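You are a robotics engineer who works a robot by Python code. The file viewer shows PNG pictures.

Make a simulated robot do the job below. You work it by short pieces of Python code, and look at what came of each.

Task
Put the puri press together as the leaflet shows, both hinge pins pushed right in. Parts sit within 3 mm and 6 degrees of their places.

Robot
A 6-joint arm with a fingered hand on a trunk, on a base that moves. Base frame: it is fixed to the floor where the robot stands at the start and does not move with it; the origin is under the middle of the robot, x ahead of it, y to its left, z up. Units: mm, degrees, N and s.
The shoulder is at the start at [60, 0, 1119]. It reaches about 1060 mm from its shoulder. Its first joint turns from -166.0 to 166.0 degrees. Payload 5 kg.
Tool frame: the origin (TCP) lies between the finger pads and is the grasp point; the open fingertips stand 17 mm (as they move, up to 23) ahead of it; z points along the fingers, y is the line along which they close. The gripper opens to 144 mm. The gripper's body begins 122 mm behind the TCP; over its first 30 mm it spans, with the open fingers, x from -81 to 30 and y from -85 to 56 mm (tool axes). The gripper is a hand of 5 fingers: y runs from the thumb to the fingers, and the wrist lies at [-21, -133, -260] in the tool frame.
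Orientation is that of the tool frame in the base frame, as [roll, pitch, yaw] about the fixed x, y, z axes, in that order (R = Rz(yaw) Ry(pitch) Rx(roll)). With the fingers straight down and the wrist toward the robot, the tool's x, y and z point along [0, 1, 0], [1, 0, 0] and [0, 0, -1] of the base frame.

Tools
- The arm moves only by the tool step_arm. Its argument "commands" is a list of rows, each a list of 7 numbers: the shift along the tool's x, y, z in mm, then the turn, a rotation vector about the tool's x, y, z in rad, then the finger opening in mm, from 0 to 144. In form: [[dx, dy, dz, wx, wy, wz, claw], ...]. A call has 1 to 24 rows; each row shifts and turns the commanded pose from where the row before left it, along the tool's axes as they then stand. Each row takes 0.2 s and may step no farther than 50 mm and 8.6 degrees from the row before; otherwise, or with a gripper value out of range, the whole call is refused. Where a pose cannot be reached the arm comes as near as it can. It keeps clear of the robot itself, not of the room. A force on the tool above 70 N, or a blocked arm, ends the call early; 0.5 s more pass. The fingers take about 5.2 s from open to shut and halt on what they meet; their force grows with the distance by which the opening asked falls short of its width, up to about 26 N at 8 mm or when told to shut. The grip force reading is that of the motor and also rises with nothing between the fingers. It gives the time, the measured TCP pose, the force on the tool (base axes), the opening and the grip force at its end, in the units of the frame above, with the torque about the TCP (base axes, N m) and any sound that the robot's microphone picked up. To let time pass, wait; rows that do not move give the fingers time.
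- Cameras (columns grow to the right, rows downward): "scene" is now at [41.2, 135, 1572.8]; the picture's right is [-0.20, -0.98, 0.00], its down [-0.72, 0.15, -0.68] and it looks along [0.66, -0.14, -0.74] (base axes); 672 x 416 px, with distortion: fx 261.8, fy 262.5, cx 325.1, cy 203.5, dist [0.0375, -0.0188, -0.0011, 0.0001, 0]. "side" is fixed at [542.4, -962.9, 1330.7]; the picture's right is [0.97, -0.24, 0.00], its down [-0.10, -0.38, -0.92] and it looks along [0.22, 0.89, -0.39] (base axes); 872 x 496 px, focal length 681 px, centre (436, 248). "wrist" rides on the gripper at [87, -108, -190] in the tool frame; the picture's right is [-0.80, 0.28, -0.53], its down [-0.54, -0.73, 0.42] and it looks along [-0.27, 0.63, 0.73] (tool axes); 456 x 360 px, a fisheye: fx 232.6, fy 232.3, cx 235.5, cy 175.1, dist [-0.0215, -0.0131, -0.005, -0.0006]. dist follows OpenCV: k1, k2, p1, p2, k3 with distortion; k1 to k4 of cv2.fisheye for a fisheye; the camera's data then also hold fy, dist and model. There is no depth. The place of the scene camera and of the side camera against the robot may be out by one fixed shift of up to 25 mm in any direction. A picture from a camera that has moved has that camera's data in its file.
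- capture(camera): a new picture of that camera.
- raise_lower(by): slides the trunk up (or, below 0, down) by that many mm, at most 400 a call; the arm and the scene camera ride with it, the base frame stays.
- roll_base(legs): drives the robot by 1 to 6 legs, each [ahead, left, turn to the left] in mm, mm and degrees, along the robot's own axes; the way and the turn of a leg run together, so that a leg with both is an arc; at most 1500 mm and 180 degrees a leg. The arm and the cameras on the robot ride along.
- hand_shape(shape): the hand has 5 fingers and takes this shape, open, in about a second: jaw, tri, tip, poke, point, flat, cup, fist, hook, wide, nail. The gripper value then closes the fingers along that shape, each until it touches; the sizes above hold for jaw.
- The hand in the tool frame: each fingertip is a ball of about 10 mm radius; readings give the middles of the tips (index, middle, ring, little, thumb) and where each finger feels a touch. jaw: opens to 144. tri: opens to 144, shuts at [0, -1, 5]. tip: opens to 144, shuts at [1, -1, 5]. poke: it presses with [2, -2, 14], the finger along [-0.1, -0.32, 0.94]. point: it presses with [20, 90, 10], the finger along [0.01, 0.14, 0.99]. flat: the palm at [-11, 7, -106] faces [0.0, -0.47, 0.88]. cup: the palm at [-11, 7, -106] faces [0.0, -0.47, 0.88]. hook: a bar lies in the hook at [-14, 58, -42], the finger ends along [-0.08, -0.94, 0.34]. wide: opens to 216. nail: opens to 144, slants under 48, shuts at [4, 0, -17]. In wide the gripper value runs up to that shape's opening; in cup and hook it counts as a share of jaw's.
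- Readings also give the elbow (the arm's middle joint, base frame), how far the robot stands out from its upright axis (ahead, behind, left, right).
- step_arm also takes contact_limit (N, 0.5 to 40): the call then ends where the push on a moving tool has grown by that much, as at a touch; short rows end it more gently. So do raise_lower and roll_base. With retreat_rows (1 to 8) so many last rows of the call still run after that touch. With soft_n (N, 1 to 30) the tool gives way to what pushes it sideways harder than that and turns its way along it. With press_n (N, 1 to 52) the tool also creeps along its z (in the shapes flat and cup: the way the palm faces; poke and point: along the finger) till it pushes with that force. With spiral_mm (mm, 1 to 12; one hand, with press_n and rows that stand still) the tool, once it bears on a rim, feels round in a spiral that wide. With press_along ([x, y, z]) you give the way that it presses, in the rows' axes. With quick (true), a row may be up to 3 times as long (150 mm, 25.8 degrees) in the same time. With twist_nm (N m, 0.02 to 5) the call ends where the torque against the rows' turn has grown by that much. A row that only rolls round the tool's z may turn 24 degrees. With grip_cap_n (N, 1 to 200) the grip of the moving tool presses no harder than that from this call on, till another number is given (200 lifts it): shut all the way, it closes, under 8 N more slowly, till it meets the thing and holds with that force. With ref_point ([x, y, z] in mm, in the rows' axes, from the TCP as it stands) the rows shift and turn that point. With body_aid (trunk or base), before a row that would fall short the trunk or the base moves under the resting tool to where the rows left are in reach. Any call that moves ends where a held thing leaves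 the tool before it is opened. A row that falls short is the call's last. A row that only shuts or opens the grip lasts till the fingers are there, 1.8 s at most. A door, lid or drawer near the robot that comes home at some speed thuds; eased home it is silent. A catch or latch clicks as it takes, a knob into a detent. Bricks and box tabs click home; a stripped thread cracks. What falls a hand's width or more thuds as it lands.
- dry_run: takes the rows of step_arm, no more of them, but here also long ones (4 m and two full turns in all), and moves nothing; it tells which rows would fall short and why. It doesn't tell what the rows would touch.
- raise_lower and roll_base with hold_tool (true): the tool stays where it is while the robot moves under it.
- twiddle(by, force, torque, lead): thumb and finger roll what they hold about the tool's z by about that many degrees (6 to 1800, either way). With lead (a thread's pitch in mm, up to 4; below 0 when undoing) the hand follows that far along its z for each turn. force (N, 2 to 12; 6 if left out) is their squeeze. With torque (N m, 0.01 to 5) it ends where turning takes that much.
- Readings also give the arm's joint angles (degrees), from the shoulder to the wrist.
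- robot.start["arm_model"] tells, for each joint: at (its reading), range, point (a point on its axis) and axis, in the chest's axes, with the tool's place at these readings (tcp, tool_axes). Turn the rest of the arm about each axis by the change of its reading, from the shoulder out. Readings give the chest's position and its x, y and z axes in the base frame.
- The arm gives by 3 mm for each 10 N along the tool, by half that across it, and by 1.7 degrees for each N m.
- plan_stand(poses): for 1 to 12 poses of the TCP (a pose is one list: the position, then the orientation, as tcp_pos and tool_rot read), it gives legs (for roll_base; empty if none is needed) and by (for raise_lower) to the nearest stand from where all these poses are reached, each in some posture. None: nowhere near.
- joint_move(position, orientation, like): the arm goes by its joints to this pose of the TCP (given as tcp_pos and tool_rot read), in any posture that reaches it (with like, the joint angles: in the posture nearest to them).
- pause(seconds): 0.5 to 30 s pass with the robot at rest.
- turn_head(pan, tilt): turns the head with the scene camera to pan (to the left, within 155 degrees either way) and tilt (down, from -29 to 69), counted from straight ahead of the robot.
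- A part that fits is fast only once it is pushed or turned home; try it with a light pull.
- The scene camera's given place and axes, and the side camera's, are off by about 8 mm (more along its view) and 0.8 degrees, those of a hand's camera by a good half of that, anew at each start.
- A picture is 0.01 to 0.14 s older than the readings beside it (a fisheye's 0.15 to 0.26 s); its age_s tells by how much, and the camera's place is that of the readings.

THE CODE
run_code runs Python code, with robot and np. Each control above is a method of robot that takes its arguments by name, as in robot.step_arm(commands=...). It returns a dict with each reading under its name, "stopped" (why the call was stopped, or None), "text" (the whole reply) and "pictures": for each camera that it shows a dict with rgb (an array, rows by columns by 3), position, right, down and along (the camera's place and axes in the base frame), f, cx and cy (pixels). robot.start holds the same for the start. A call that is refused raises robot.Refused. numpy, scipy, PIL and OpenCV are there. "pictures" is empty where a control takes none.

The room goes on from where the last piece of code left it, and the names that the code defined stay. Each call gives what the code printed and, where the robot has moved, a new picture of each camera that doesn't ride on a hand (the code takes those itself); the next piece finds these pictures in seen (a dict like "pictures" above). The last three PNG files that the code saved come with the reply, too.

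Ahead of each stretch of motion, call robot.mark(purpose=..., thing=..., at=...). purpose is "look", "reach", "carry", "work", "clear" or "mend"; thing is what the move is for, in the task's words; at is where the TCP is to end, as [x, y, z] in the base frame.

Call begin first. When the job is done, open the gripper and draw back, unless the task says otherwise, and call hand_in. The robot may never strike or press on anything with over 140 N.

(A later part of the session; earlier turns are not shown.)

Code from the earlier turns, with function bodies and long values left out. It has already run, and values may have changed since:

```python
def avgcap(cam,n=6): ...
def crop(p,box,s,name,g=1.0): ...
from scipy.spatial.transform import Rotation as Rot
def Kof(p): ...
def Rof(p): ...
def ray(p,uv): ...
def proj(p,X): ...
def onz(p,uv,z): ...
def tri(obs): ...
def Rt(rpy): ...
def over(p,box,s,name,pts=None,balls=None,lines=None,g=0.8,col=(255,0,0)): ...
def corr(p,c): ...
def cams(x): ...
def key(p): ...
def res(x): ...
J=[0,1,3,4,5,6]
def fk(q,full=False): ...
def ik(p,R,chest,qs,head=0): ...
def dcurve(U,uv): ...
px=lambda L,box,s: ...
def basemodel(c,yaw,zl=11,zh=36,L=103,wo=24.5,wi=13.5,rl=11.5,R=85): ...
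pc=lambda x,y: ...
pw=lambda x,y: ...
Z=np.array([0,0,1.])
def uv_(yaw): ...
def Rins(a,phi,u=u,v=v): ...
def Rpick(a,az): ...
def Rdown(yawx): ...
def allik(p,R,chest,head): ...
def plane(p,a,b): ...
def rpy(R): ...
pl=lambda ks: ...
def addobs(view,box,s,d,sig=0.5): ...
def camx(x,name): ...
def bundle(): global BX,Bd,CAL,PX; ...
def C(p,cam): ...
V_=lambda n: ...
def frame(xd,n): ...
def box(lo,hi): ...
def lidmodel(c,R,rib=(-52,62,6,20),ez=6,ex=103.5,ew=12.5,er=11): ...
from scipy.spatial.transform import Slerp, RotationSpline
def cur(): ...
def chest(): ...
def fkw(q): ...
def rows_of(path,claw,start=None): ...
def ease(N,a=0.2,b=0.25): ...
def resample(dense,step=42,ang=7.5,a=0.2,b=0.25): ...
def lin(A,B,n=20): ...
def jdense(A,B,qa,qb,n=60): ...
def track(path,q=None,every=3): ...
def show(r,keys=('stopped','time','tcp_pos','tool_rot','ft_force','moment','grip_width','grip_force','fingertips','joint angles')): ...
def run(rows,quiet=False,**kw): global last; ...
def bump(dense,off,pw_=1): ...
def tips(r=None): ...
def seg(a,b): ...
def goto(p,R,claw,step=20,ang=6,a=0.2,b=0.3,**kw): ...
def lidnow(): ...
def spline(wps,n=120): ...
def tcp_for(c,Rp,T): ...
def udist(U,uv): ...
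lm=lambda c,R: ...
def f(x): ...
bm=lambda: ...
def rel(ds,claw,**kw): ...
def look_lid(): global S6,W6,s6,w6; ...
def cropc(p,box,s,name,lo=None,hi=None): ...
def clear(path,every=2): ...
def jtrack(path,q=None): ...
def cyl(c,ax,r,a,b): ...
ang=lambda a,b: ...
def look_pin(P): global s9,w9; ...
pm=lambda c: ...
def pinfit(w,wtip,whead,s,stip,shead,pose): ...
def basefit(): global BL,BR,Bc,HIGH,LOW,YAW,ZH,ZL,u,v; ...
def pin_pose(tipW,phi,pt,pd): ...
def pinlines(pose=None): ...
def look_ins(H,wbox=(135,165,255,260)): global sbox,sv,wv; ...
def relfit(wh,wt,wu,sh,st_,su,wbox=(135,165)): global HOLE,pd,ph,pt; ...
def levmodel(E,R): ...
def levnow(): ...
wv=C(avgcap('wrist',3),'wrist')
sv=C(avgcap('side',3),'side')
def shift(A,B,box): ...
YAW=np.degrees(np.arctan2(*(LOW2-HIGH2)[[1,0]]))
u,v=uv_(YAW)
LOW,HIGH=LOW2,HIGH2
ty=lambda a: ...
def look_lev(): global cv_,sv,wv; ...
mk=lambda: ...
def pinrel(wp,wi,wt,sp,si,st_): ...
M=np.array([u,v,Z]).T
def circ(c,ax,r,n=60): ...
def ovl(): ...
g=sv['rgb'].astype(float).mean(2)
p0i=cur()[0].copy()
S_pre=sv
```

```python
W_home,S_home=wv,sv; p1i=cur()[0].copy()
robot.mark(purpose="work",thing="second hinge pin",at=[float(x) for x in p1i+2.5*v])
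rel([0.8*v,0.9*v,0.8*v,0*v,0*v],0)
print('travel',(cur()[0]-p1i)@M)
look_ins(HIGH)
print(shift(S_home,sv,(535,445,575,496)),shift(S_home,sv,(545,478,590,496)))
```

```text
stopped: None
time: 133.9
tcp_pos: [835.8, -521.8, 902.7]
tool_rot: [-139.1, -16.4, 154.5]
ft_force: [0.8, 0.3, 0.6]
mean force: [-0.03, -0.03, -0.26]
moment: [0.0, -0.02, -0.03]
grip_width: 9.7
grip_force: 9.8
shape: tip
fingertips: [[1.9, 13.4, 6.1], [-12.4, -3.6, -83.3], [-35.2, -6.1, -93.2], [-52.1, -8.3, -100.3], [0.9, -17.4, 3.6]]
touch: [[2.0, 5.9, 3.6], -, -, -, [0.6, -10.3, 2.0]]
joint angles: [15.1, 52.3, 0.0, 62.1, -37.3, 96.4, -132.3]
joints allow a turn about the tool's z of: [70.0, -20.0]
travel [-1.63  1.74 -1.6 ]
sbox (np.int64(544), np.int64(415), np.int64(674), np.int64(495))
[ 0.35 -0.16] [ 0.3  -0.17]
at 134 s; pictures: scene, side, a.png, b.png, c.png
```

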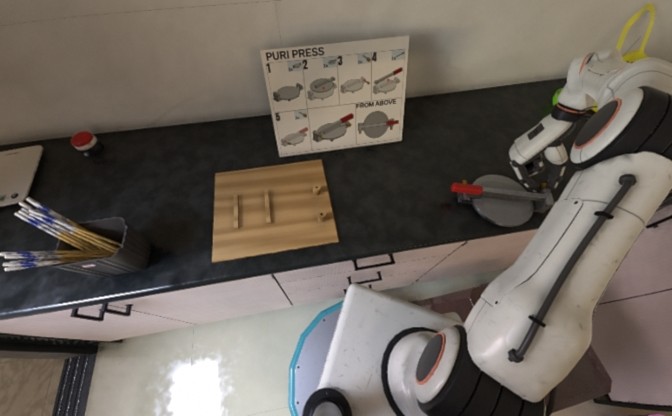

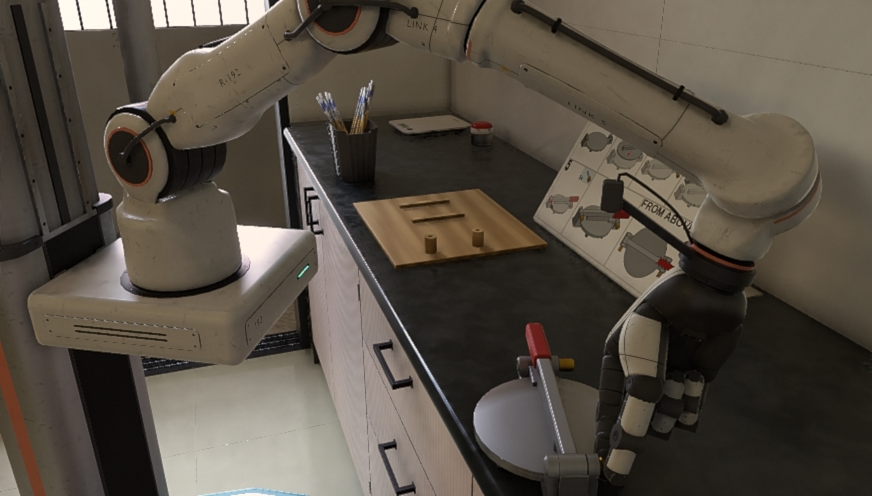

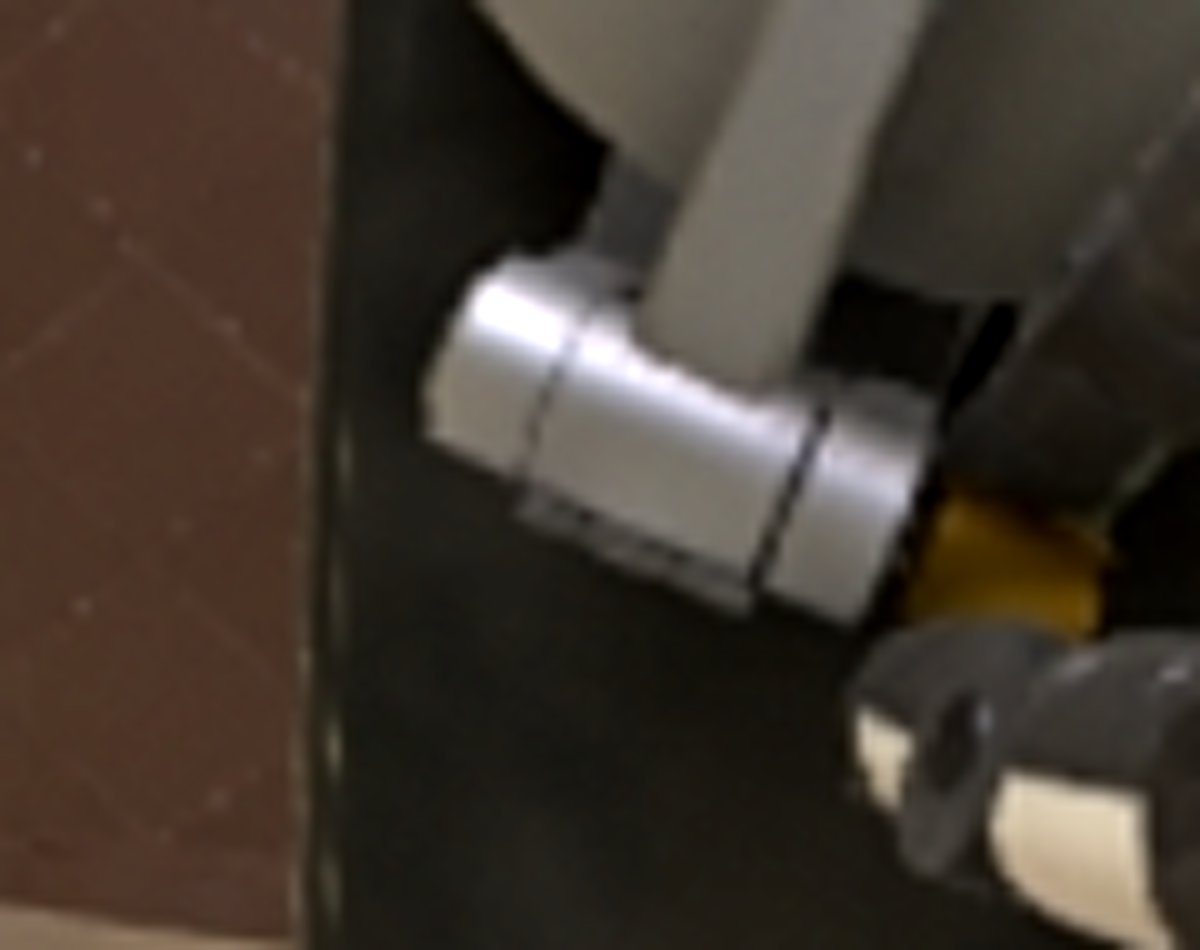

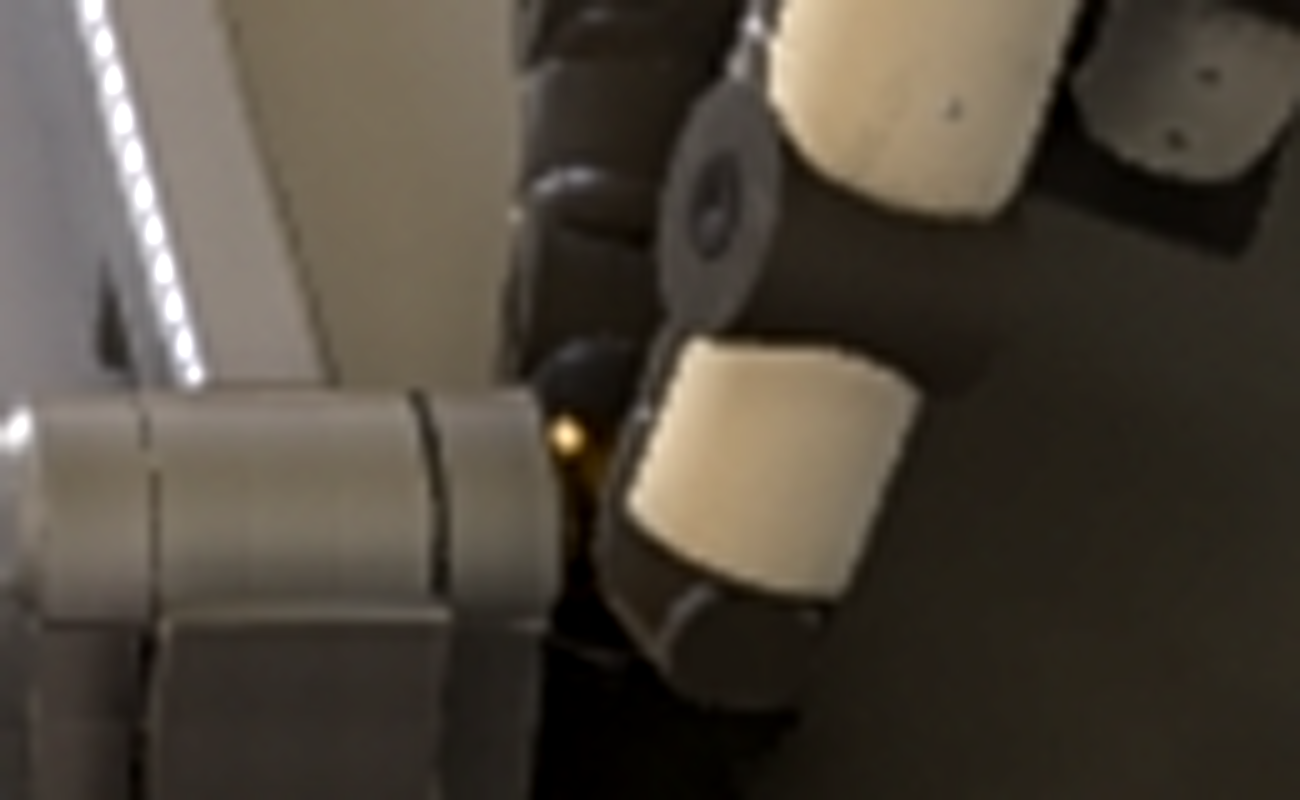

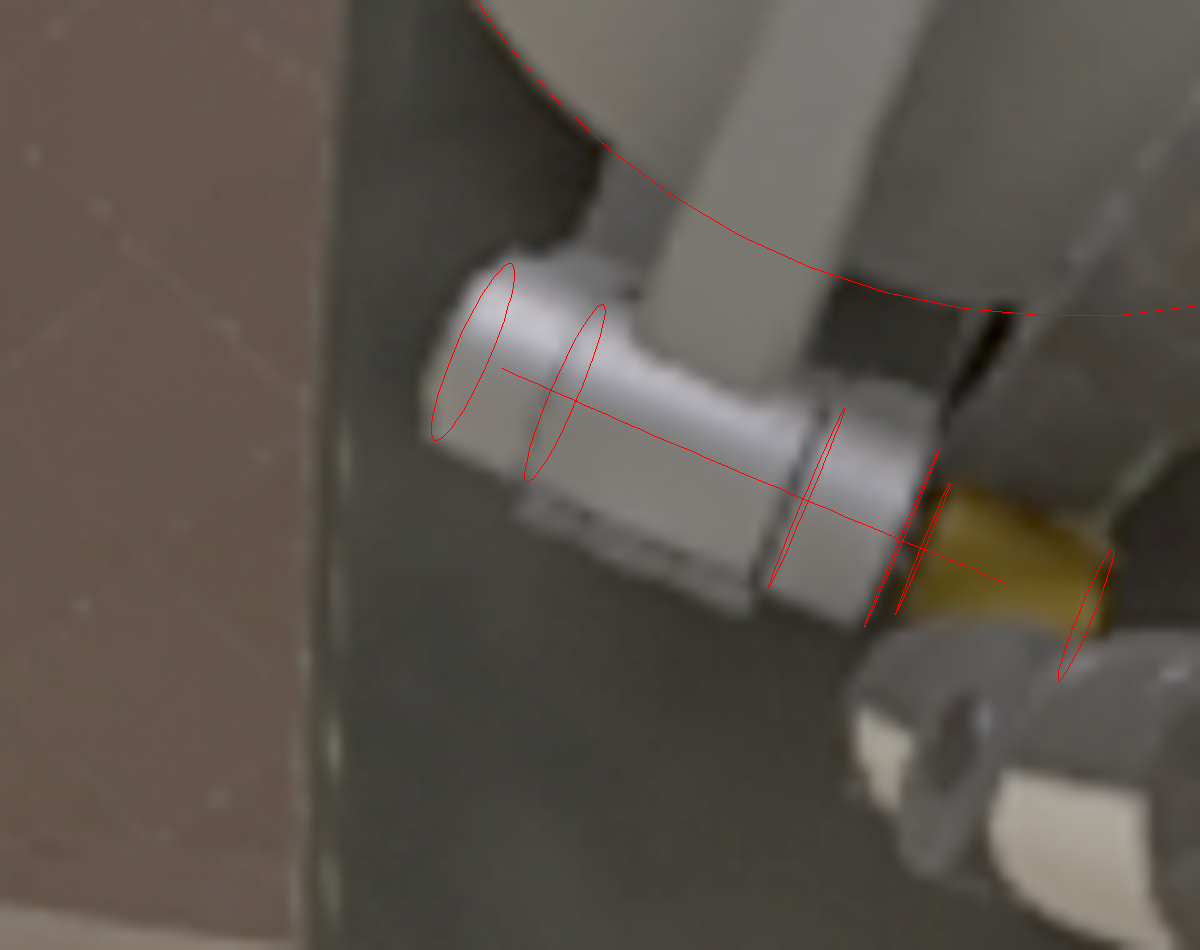

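```python
p,R=cur(); Rs_=Rdown(YAW); Hc=HIGH-0.8*v
psq=Hc+9.3*v-Rs_@np.array([0.3,-1,4.5]); print(psq)
def dist(X):
    a,b,c=(X-Hc)@M; r=np.hypot(a,c)
    f=lambda *e:np.linalg.norm(np.maximum(e,0))
    return np.array([f(r-10,abs(b)-25), f(r-7.5,abs(b-35.3)-9), f(-a,abs(b)-8,c-11), f(np.hypot(a-103.5,b)-86,c+19)])-10
SL=Slerp([0,1],Rot.from_matrix([R,Rs_]))
p1_=p-20*R[:,2]+3*Z
dense=spline([(p,R),(p1_,SL(0.12).as_matrix()),(Hc+24*v+8*u+40*Z,SL(0.5).as_matrix()),(psq+26*Z,Rs_)])
path=resample(dense,step=12,ang=7.2,a=0.2,b=0.25); n=len(path); print(n)
claw=np.clip(20+5.5*(np.arange(n)-4),20,86)
Q,em=jtrack(path); print(em,np.abs(np.diff(Q,axis=0)).max(0))
for (a,b),g,q in zip(path,claw,Q[1:]):
    ti,tt=a+b@[0.5,g/2+10,5.8],a+b@[0,-g/2-10.5,4]
    print(((a-Hc)@M).round(),g,'idx',dist(ti).round(1),'th',dist(tt).round(1),q[J].round())
```

```text
[ 809.07 -515.56  908.03]
17
9.111652245973452e-12 [1.97 2.87 0.   4.09 7.   5.15 4.28]
[ 2. 39.  1.] 20.0 idx [ 6.   3.5 18.7  1.1] th [ 6.3  2.3 24.2 39.9] [  15.   52.   62.  -37.   97. -132.]
[ 6. 42.  5.] 20.0 idx [ 8.9  3.9 22.   1.3] th [ 7.5  2.2 24.3 40.1] [  15.   52.   62.  -35.   96. -130.]
[11. 44. 12.] 20.0 idx [13.4  6.2 26.   5.8] th [10.2  5.5 25.  42. ] [  16.   51.   62.  -32.   95. -127.]
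[12. 44. 20.] 20.0 idx [16.   7.8 28.  13.1] th [13.  11.6 25.1 46.1] [  18.   49.   64.  -28.   93. -123.]
[12. 41. 26.] 20.0 idx [16.1  9.  27.2 19.4] th [15.3 16.7 23.8 49.6] [  19.   46.   67.  -23.   89. -119.]
[11. 36. 32.] 25.5 idx [17.2 12.  26.2 24.3] th [20.9 23.5 24.2 55.4] [  21.   43.   70.  -18.   85. -115.]
[10. 31. 37.] 31.0 idx [18.3 14.6 25.6 28.7] th [26.3 30.4 26.3 60.1] [  23.   40.   74.  -13.   81. -111.]
[ 8. 26. 40.] 36.5 idx [19.2 16.2 26.  31.5] th [29.2 36.5 28.6 62.8] [  25.   38.   78.   -8.   76. -107.]
[ 8. 23. 40.] 42.0 idx [20.  16.1 27.6 32.4] th [29.1 40.2 28.5 62.7] [  27.   35.   82.   -3.   71. -104.]
[ 7. 20. 40.] 47.5 idx [21.  15.5 30.  33.3] th [28.  43.4 27.3 61.7] [  29.   33.   85.    3.   66. -101.]
[ 6. 18. 39.] 53.0 idx [22.  14.7 32.7 34.7] th [26.  46.7 26.1 60. ] [ 30.  31.  90.   9.  61. -99.]
[ 4. 16. 38.] 58.5 idx [23.1 13.8 35.4 36.4] th [23.1 49.8 25.2 57.4] [ 32.  29.  94.  15.  56. -97.]
[ 3. 14. 37.] 64.0 idx [24.1 13.  37.9 38.6] th [19.3 52.5 24.5 53.8] [ 33.  27.  98.  22.  51. -96.]
[ 2. 12. 35.] 69.5 idx [25.3 12.7 40.2 40.8] th [16.1 54.9 24.4 50. ] [ 35.  25. 101.  29.  47. -96.]
[ 1. 11. 33.] 75.0 idx [26.9 13.  42.4 42.8] th [14.2 57.2 25.1 46.6] [ 35.  24. 104.  35.  43. -96.]
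[ 0. 11. 31.] 80.5 idx [28.8 14.  44.6 44.6] th [13.7 59.6 26.5 44. ] [ 36.  24. 106.  39.  41. -97.]
[-0. 10. 30.] 86.0 idx [31.  15.6 47.  46.1] th [14.6 62.1 28.5 42.6] [ 36.  23. 107.  41.  40. -98.]
at 134 s; pictures: none, as the robot has not moved
```

```python
p1_=p-17*R[:,2]+6*Z+1*v
dense=spline([(p,R),(p1_,SL(0.12).as_matrix()),(Hc+24*v+7*u+39*Z,SL(0.5).as_matrix()),(psq+22*Z,Rs_)])
path=resample(dense,step=12,ang=7.2,a=0.2,b=0.25); n=len(path)
claw=np.clip(20+6*(np.arange(n)-3),20,86)
print(np.min([np.r_[dist(a+b@[0.5,g/2+10,5.8]),dist(a+b@[0,-g/2-10.5,4])] for (a,b),g in zip(path,np.maximum(claw-12,20))],axis=0))
robot.mark(purpose="reach",thing="second hinge pin",at=[float(x) for x in psq])
run([[0,0,0,0,0,0,20]]+rows_of(path,claw))
sv=C(avgcap('side',8),'side'); wv=C(avgcap('wrist',8),'wrist')
over(sv,(490,396,670,496),8,'a.png',balls=tips()[[0,4]],lines=[circ(Hc+k*v,v,10) for k in(-24,24)],g=0.6)
over(wv,(150,150,300,290),8,'b.png',balls=tips()[[0,4]],lines=[circ(Hc+k*v,v,10) for k in(-24,24)],g=0.6)
print((tips()[[0,4]]-Hc)@M)
```

```text
[ 5.83  2.85 18.73  1.45  6.54  2.67 21.38 38.07]
stopped: None
time: 138.7
tcp_pos: [806.7, -514.7, 929.0]
tool_rot: [179.9, -0.2, 76.4]
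ft_force: [0.2, 0.6, -0.1]
moment: [-0.06, 0.03, -0.02]
grip_width: 83.1
grip_force: 0.0
shape: tip
fingertips: [[-1.1, 52.8, 5.0], [-11.9, -5.8, -67.5], [-34.4, -10.4, -77.8], [-50.4, -10.7, -87.8], [0.2, -53.4, 4.2]]
joint angles: [36.1, 23.8, 0.0, 106.8, 42.3, 40.0, -98.8]
joints allow a turn about the tool's z of: [20.0, -80.0]
[[ -0.99  60.61  20.56]
 [  0.06 -45.59  21.18]]
at 139 s; pictures: scene, side, a.png, b.png
```

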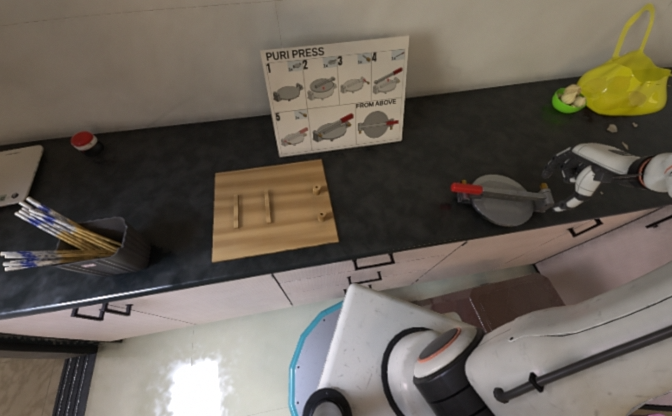

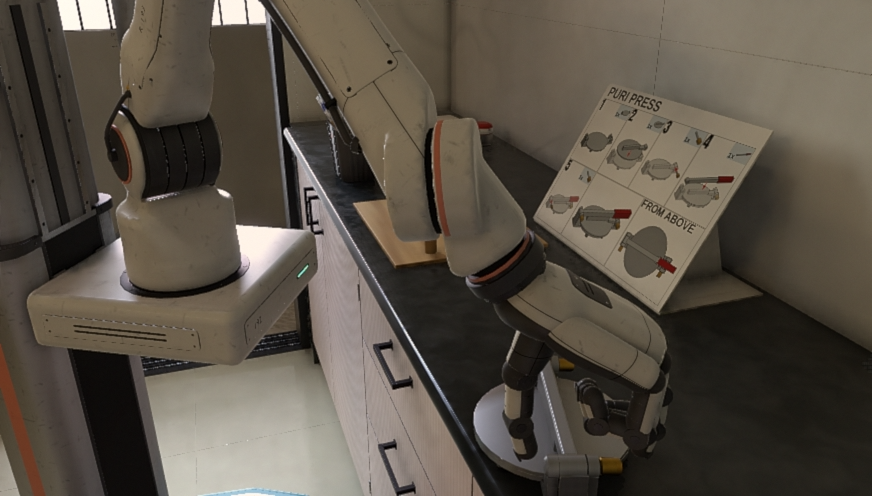

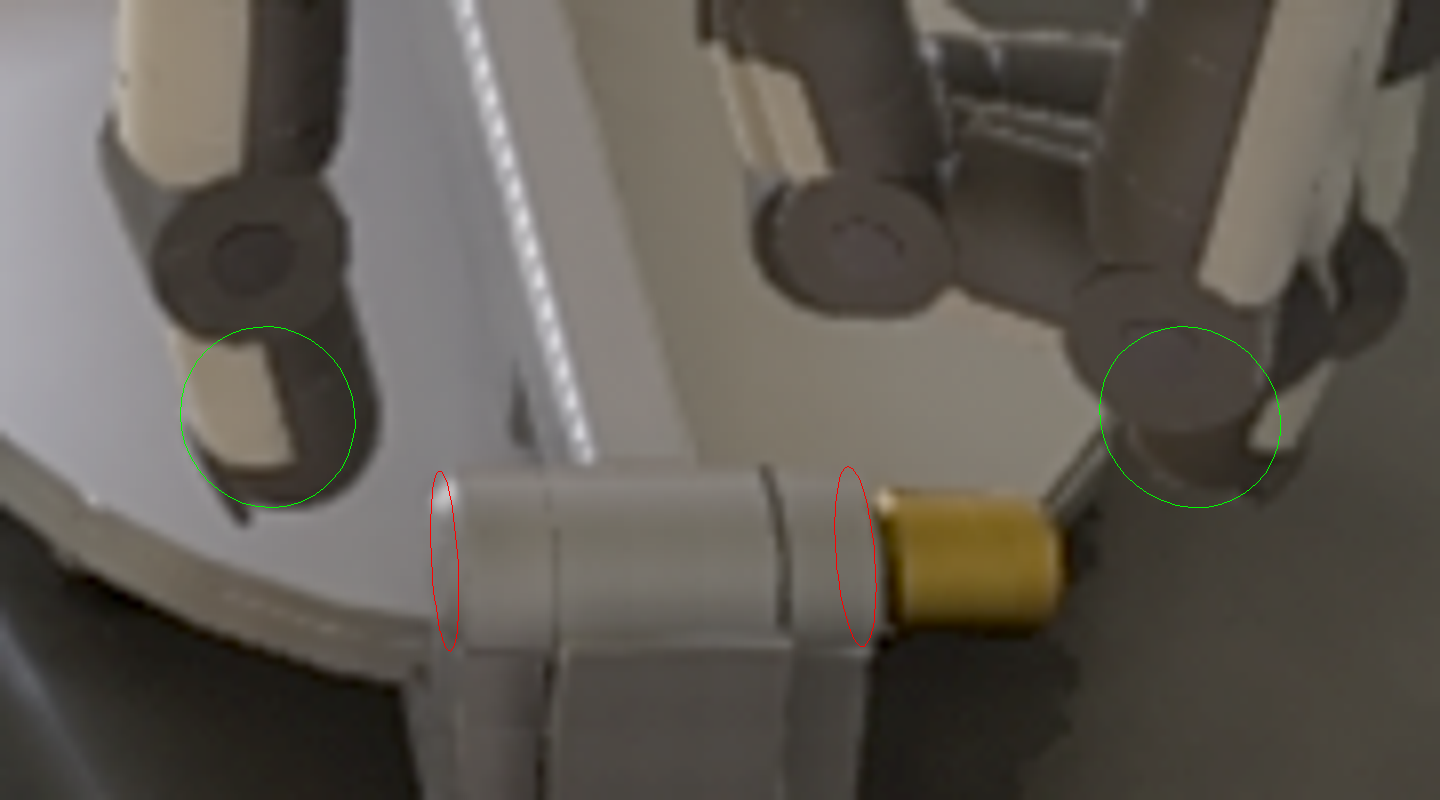

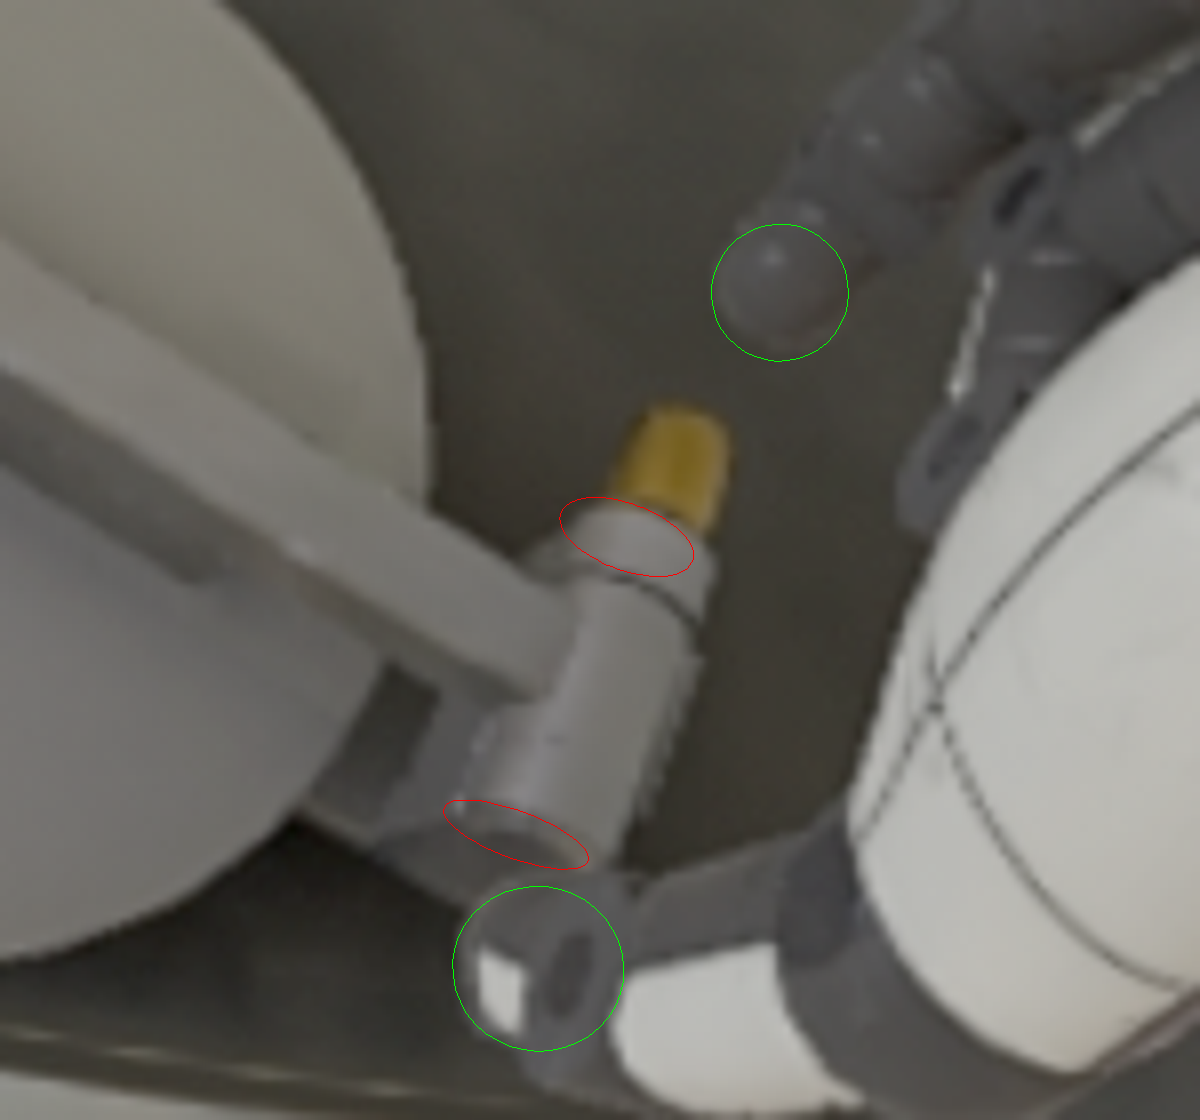

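```python
T=lambda a,b:tri([(wv,px(a,(150,150),8)),(sv,px(b,(490,396),8))])
res={k:T(a,b) for k,(a,b) in dict(cap=((527,852),(433,562)),head=((682,437),(1043,560)),idx=((783,290),(1210,415)),th=((550,952),(293,420))).items()}
for k,(X,e) in res.items(): print(k,(X-Hc)@M,e)
d=((res['cap'][0]+res['head'][0]-2*v)/2-(res['idx'][0]+res['th'][0])/2); print('needed',d@M)
cropc(wv,(195,165,275,290),9,'a.png')
```

```text
cap [ -1.76 -25.75   1.35] [array([ 0., -0.]), array([-0.1,  0. ])]
head [-2.52 44.5   0.75] [array([ 0.3, -0.7]), array([-0.8,  0.5])]
idx [-1.34 62.27 20.57] [array([ 0.2, -0.6]), array([-0.6,  0.5])]
th [ -0.62 -42.88  21.18] [array([ 0.1, -0.1]), array([-0.1,  0. ])]
needed [ -1.16  -1.32 -19.83]
at 139 s; pictures: a.png
```

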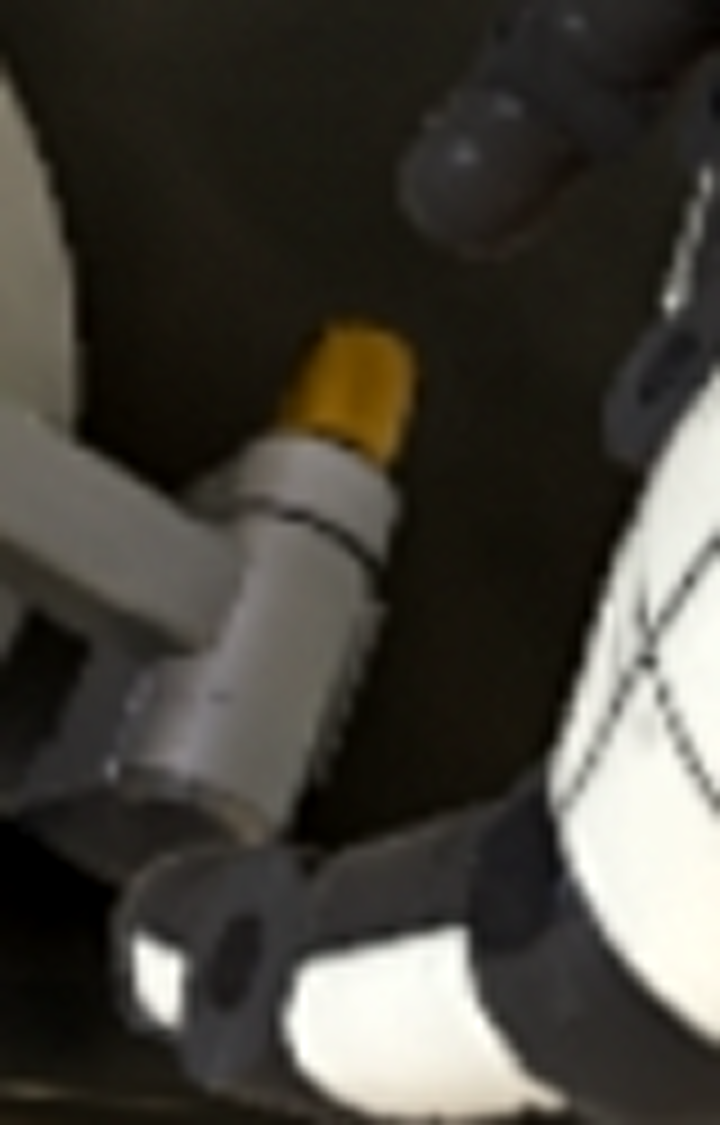

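```python
dd=-1.0*u-1.0*v-19.8*Z
robot.mark(purpose="work",thing="second hinge pin",at=[float(x) for x in cur()[0]+dd])
S_b=sv
rel([0.2*dd,0.32*dd,0.3*dd,0.18*dd,0*Z]+[0*Z]*4,[82]*5+[54]*4,grip_cap_n=24)
sv=C(avgcap('side',8),'side'); wv=C(avgcap('wrist',8),'wrist')
over(sv,(490,396,670,496),8,'a.png',g=0.6)
over(wv,(150,150,300,290),8,'b.png',g=0.6)
print((tips()[[0,4]]-Hc)@M)
```

```text
stopped: None
time: 142.0
tcp_pos: [805.8, -514.6, 910.7]
tool_rot: [179.9, -0.2, 76.5]
ft_force: [-0.4, 0.6, 0.1]
mean force: [-0.69, 0.35, 0.1]
moment: [0.01, 0.0, 0.02]
grip_width: 60.0
grip_force: 19.1
shape: tip
fingertips: [[0.2, 40.3, 5.9], [-12.4, -2.7, -83.5], [-34.7, -7.1, -92.1], [-53.1, -6.6, -99.9], [0.6, -42.2, 3.6]]
touch: [[0.8, 33.8, 5.7], -, -, -, [0.5, -34.2, 4.5]]
joint angles: [36.3, 25.6, 0.0, 107.3, 45.5, 38.5, -102.0]
joints allow a turn about the tool's z of: [20.0, -80.0]
[[  0.24  47.21   1.35]
 [  0.29 -35.29   3.5 ]]
at 142 s; pictures: scene, side, a.png, b.png
```

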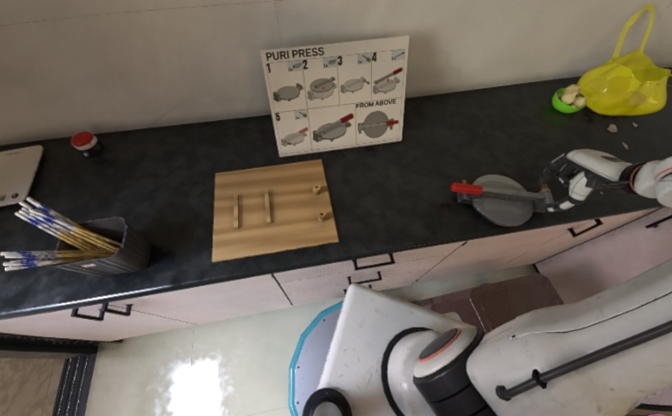

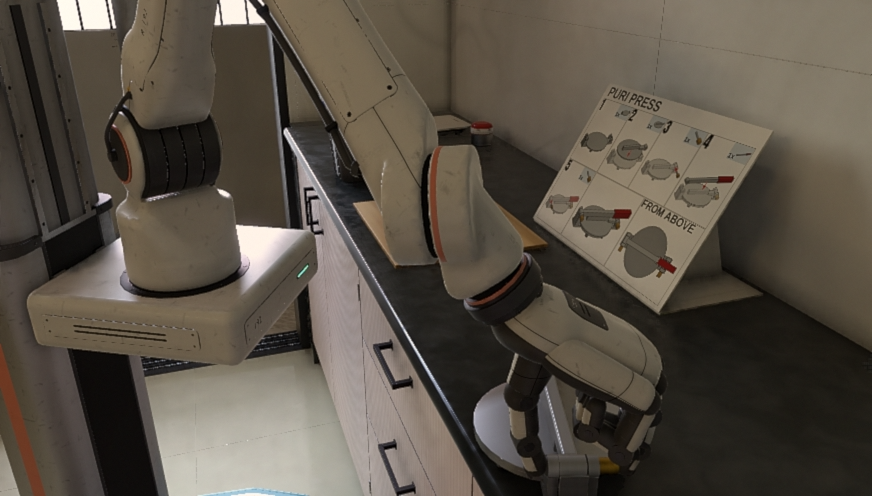

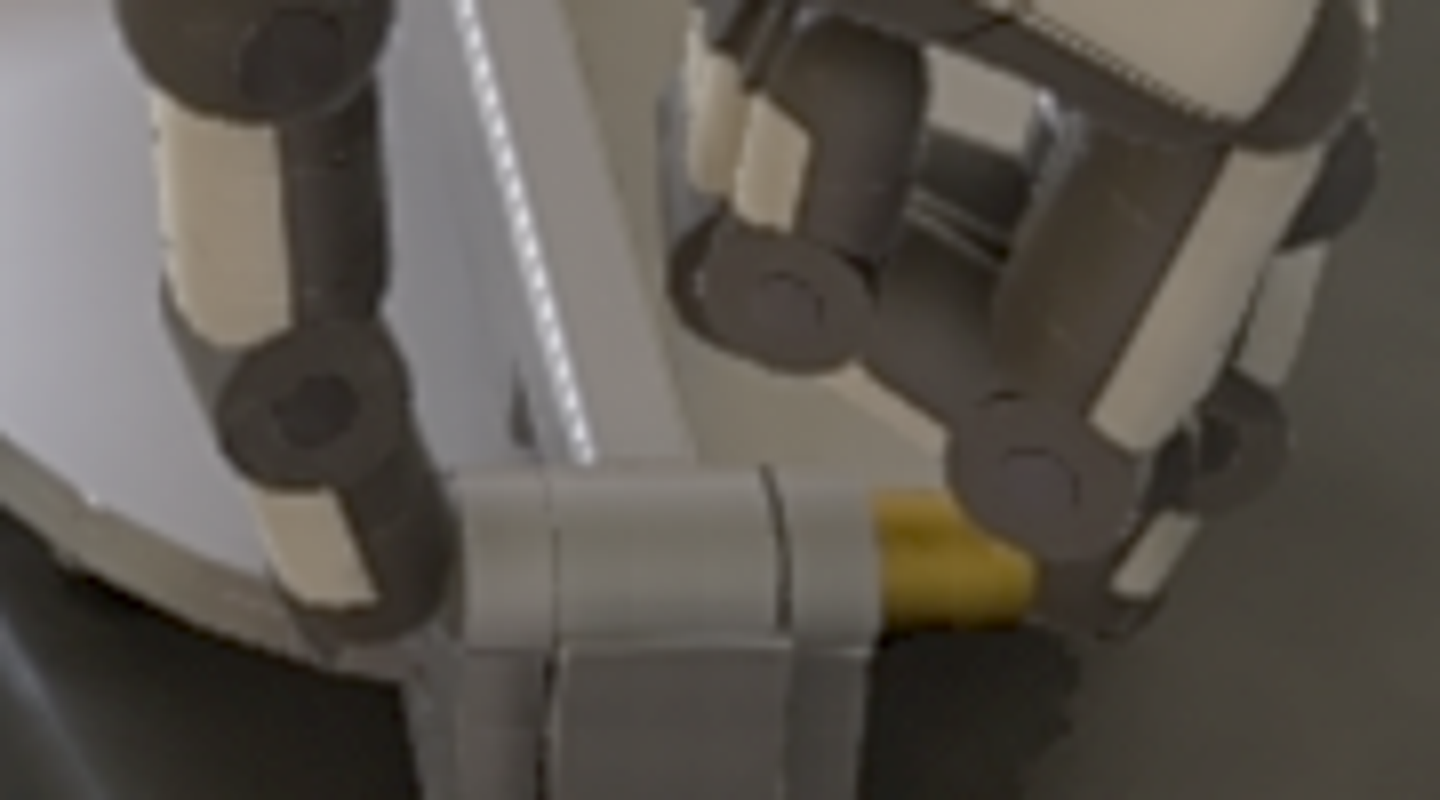

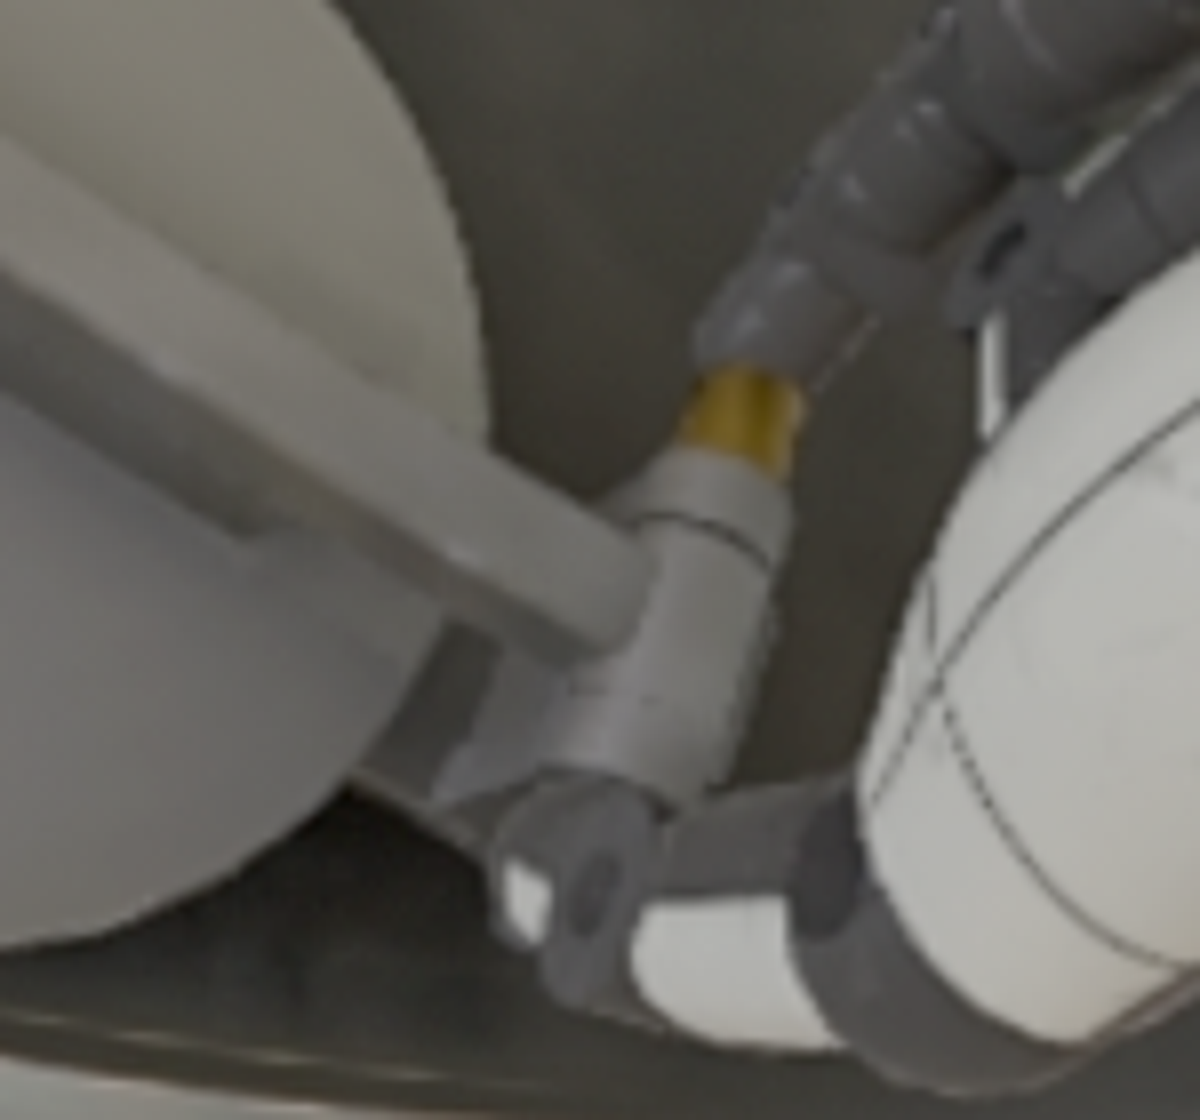

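```python
p,R=cur(); pend=p+175*Z-50*v
path=resample(spline([(p,R),(p+40*Z,R),(pend,R)]),step=28,ang=6,a=0.35,b=0.3); n=len(path)
Q,em=jtrack(path); print(n,em,Q[-1][J].round(),np.abs(np.diff(Q,axis=0)).max(0))
assert em<1
robot.mark(purpose="clear",thing="puri press",at=[float(x) for x in pend])
run([[0,0,0,0,0,0,82]]+rows_of(path,np.clip(86+5*np.arange(n),86,115)))
sv=C(avgcap('side',10),'side'); wv=C(avgcap('wrist',8),'wrist'); cv_=C(avgcap('scene',8),'scene')
over(sv,(460,310,650,496),6,'a.png',g=0.65)
over(cv_,(435,160,575,240),9,'b.png',g=0.7)
over(sv,(530,80,780,320),5,'c.png',g=0.9)
```

```text
9 5.205221633334828e-12 [ 41.   8. 104.  23.  59. -89.] [1.01 2.88 0.   0.74 3.79 3.34 3.14]
stopped: None
time: 145.3
tcp_pos: [757.5, -504.3, 1085.0]
tool_rot: [179.9, -0.1, 76.5]
ft_force: [1.1, 0.4, -0.7]
moment: [0.0, -0.02, -0.02]
grip_width: 115.0
grip_force: 0.1
shape: tip
fingertips: [[-0.5, 67.6, 5.9], [-12.5, -5.7, -67.7], [-35.0, -10.3, -78.4], [-52.4, -12.3, -88.0], [0.2, -69.1, 4.5]]
joint angles: [40.8, 8.0, 0.0, 104.1, 22.9, 58.7, -88.9]
joints allow a turn about the tool's z of: [30.0, -70.0]
at 145 s; pictures: scene, side, a.png, b.png, c.png
```

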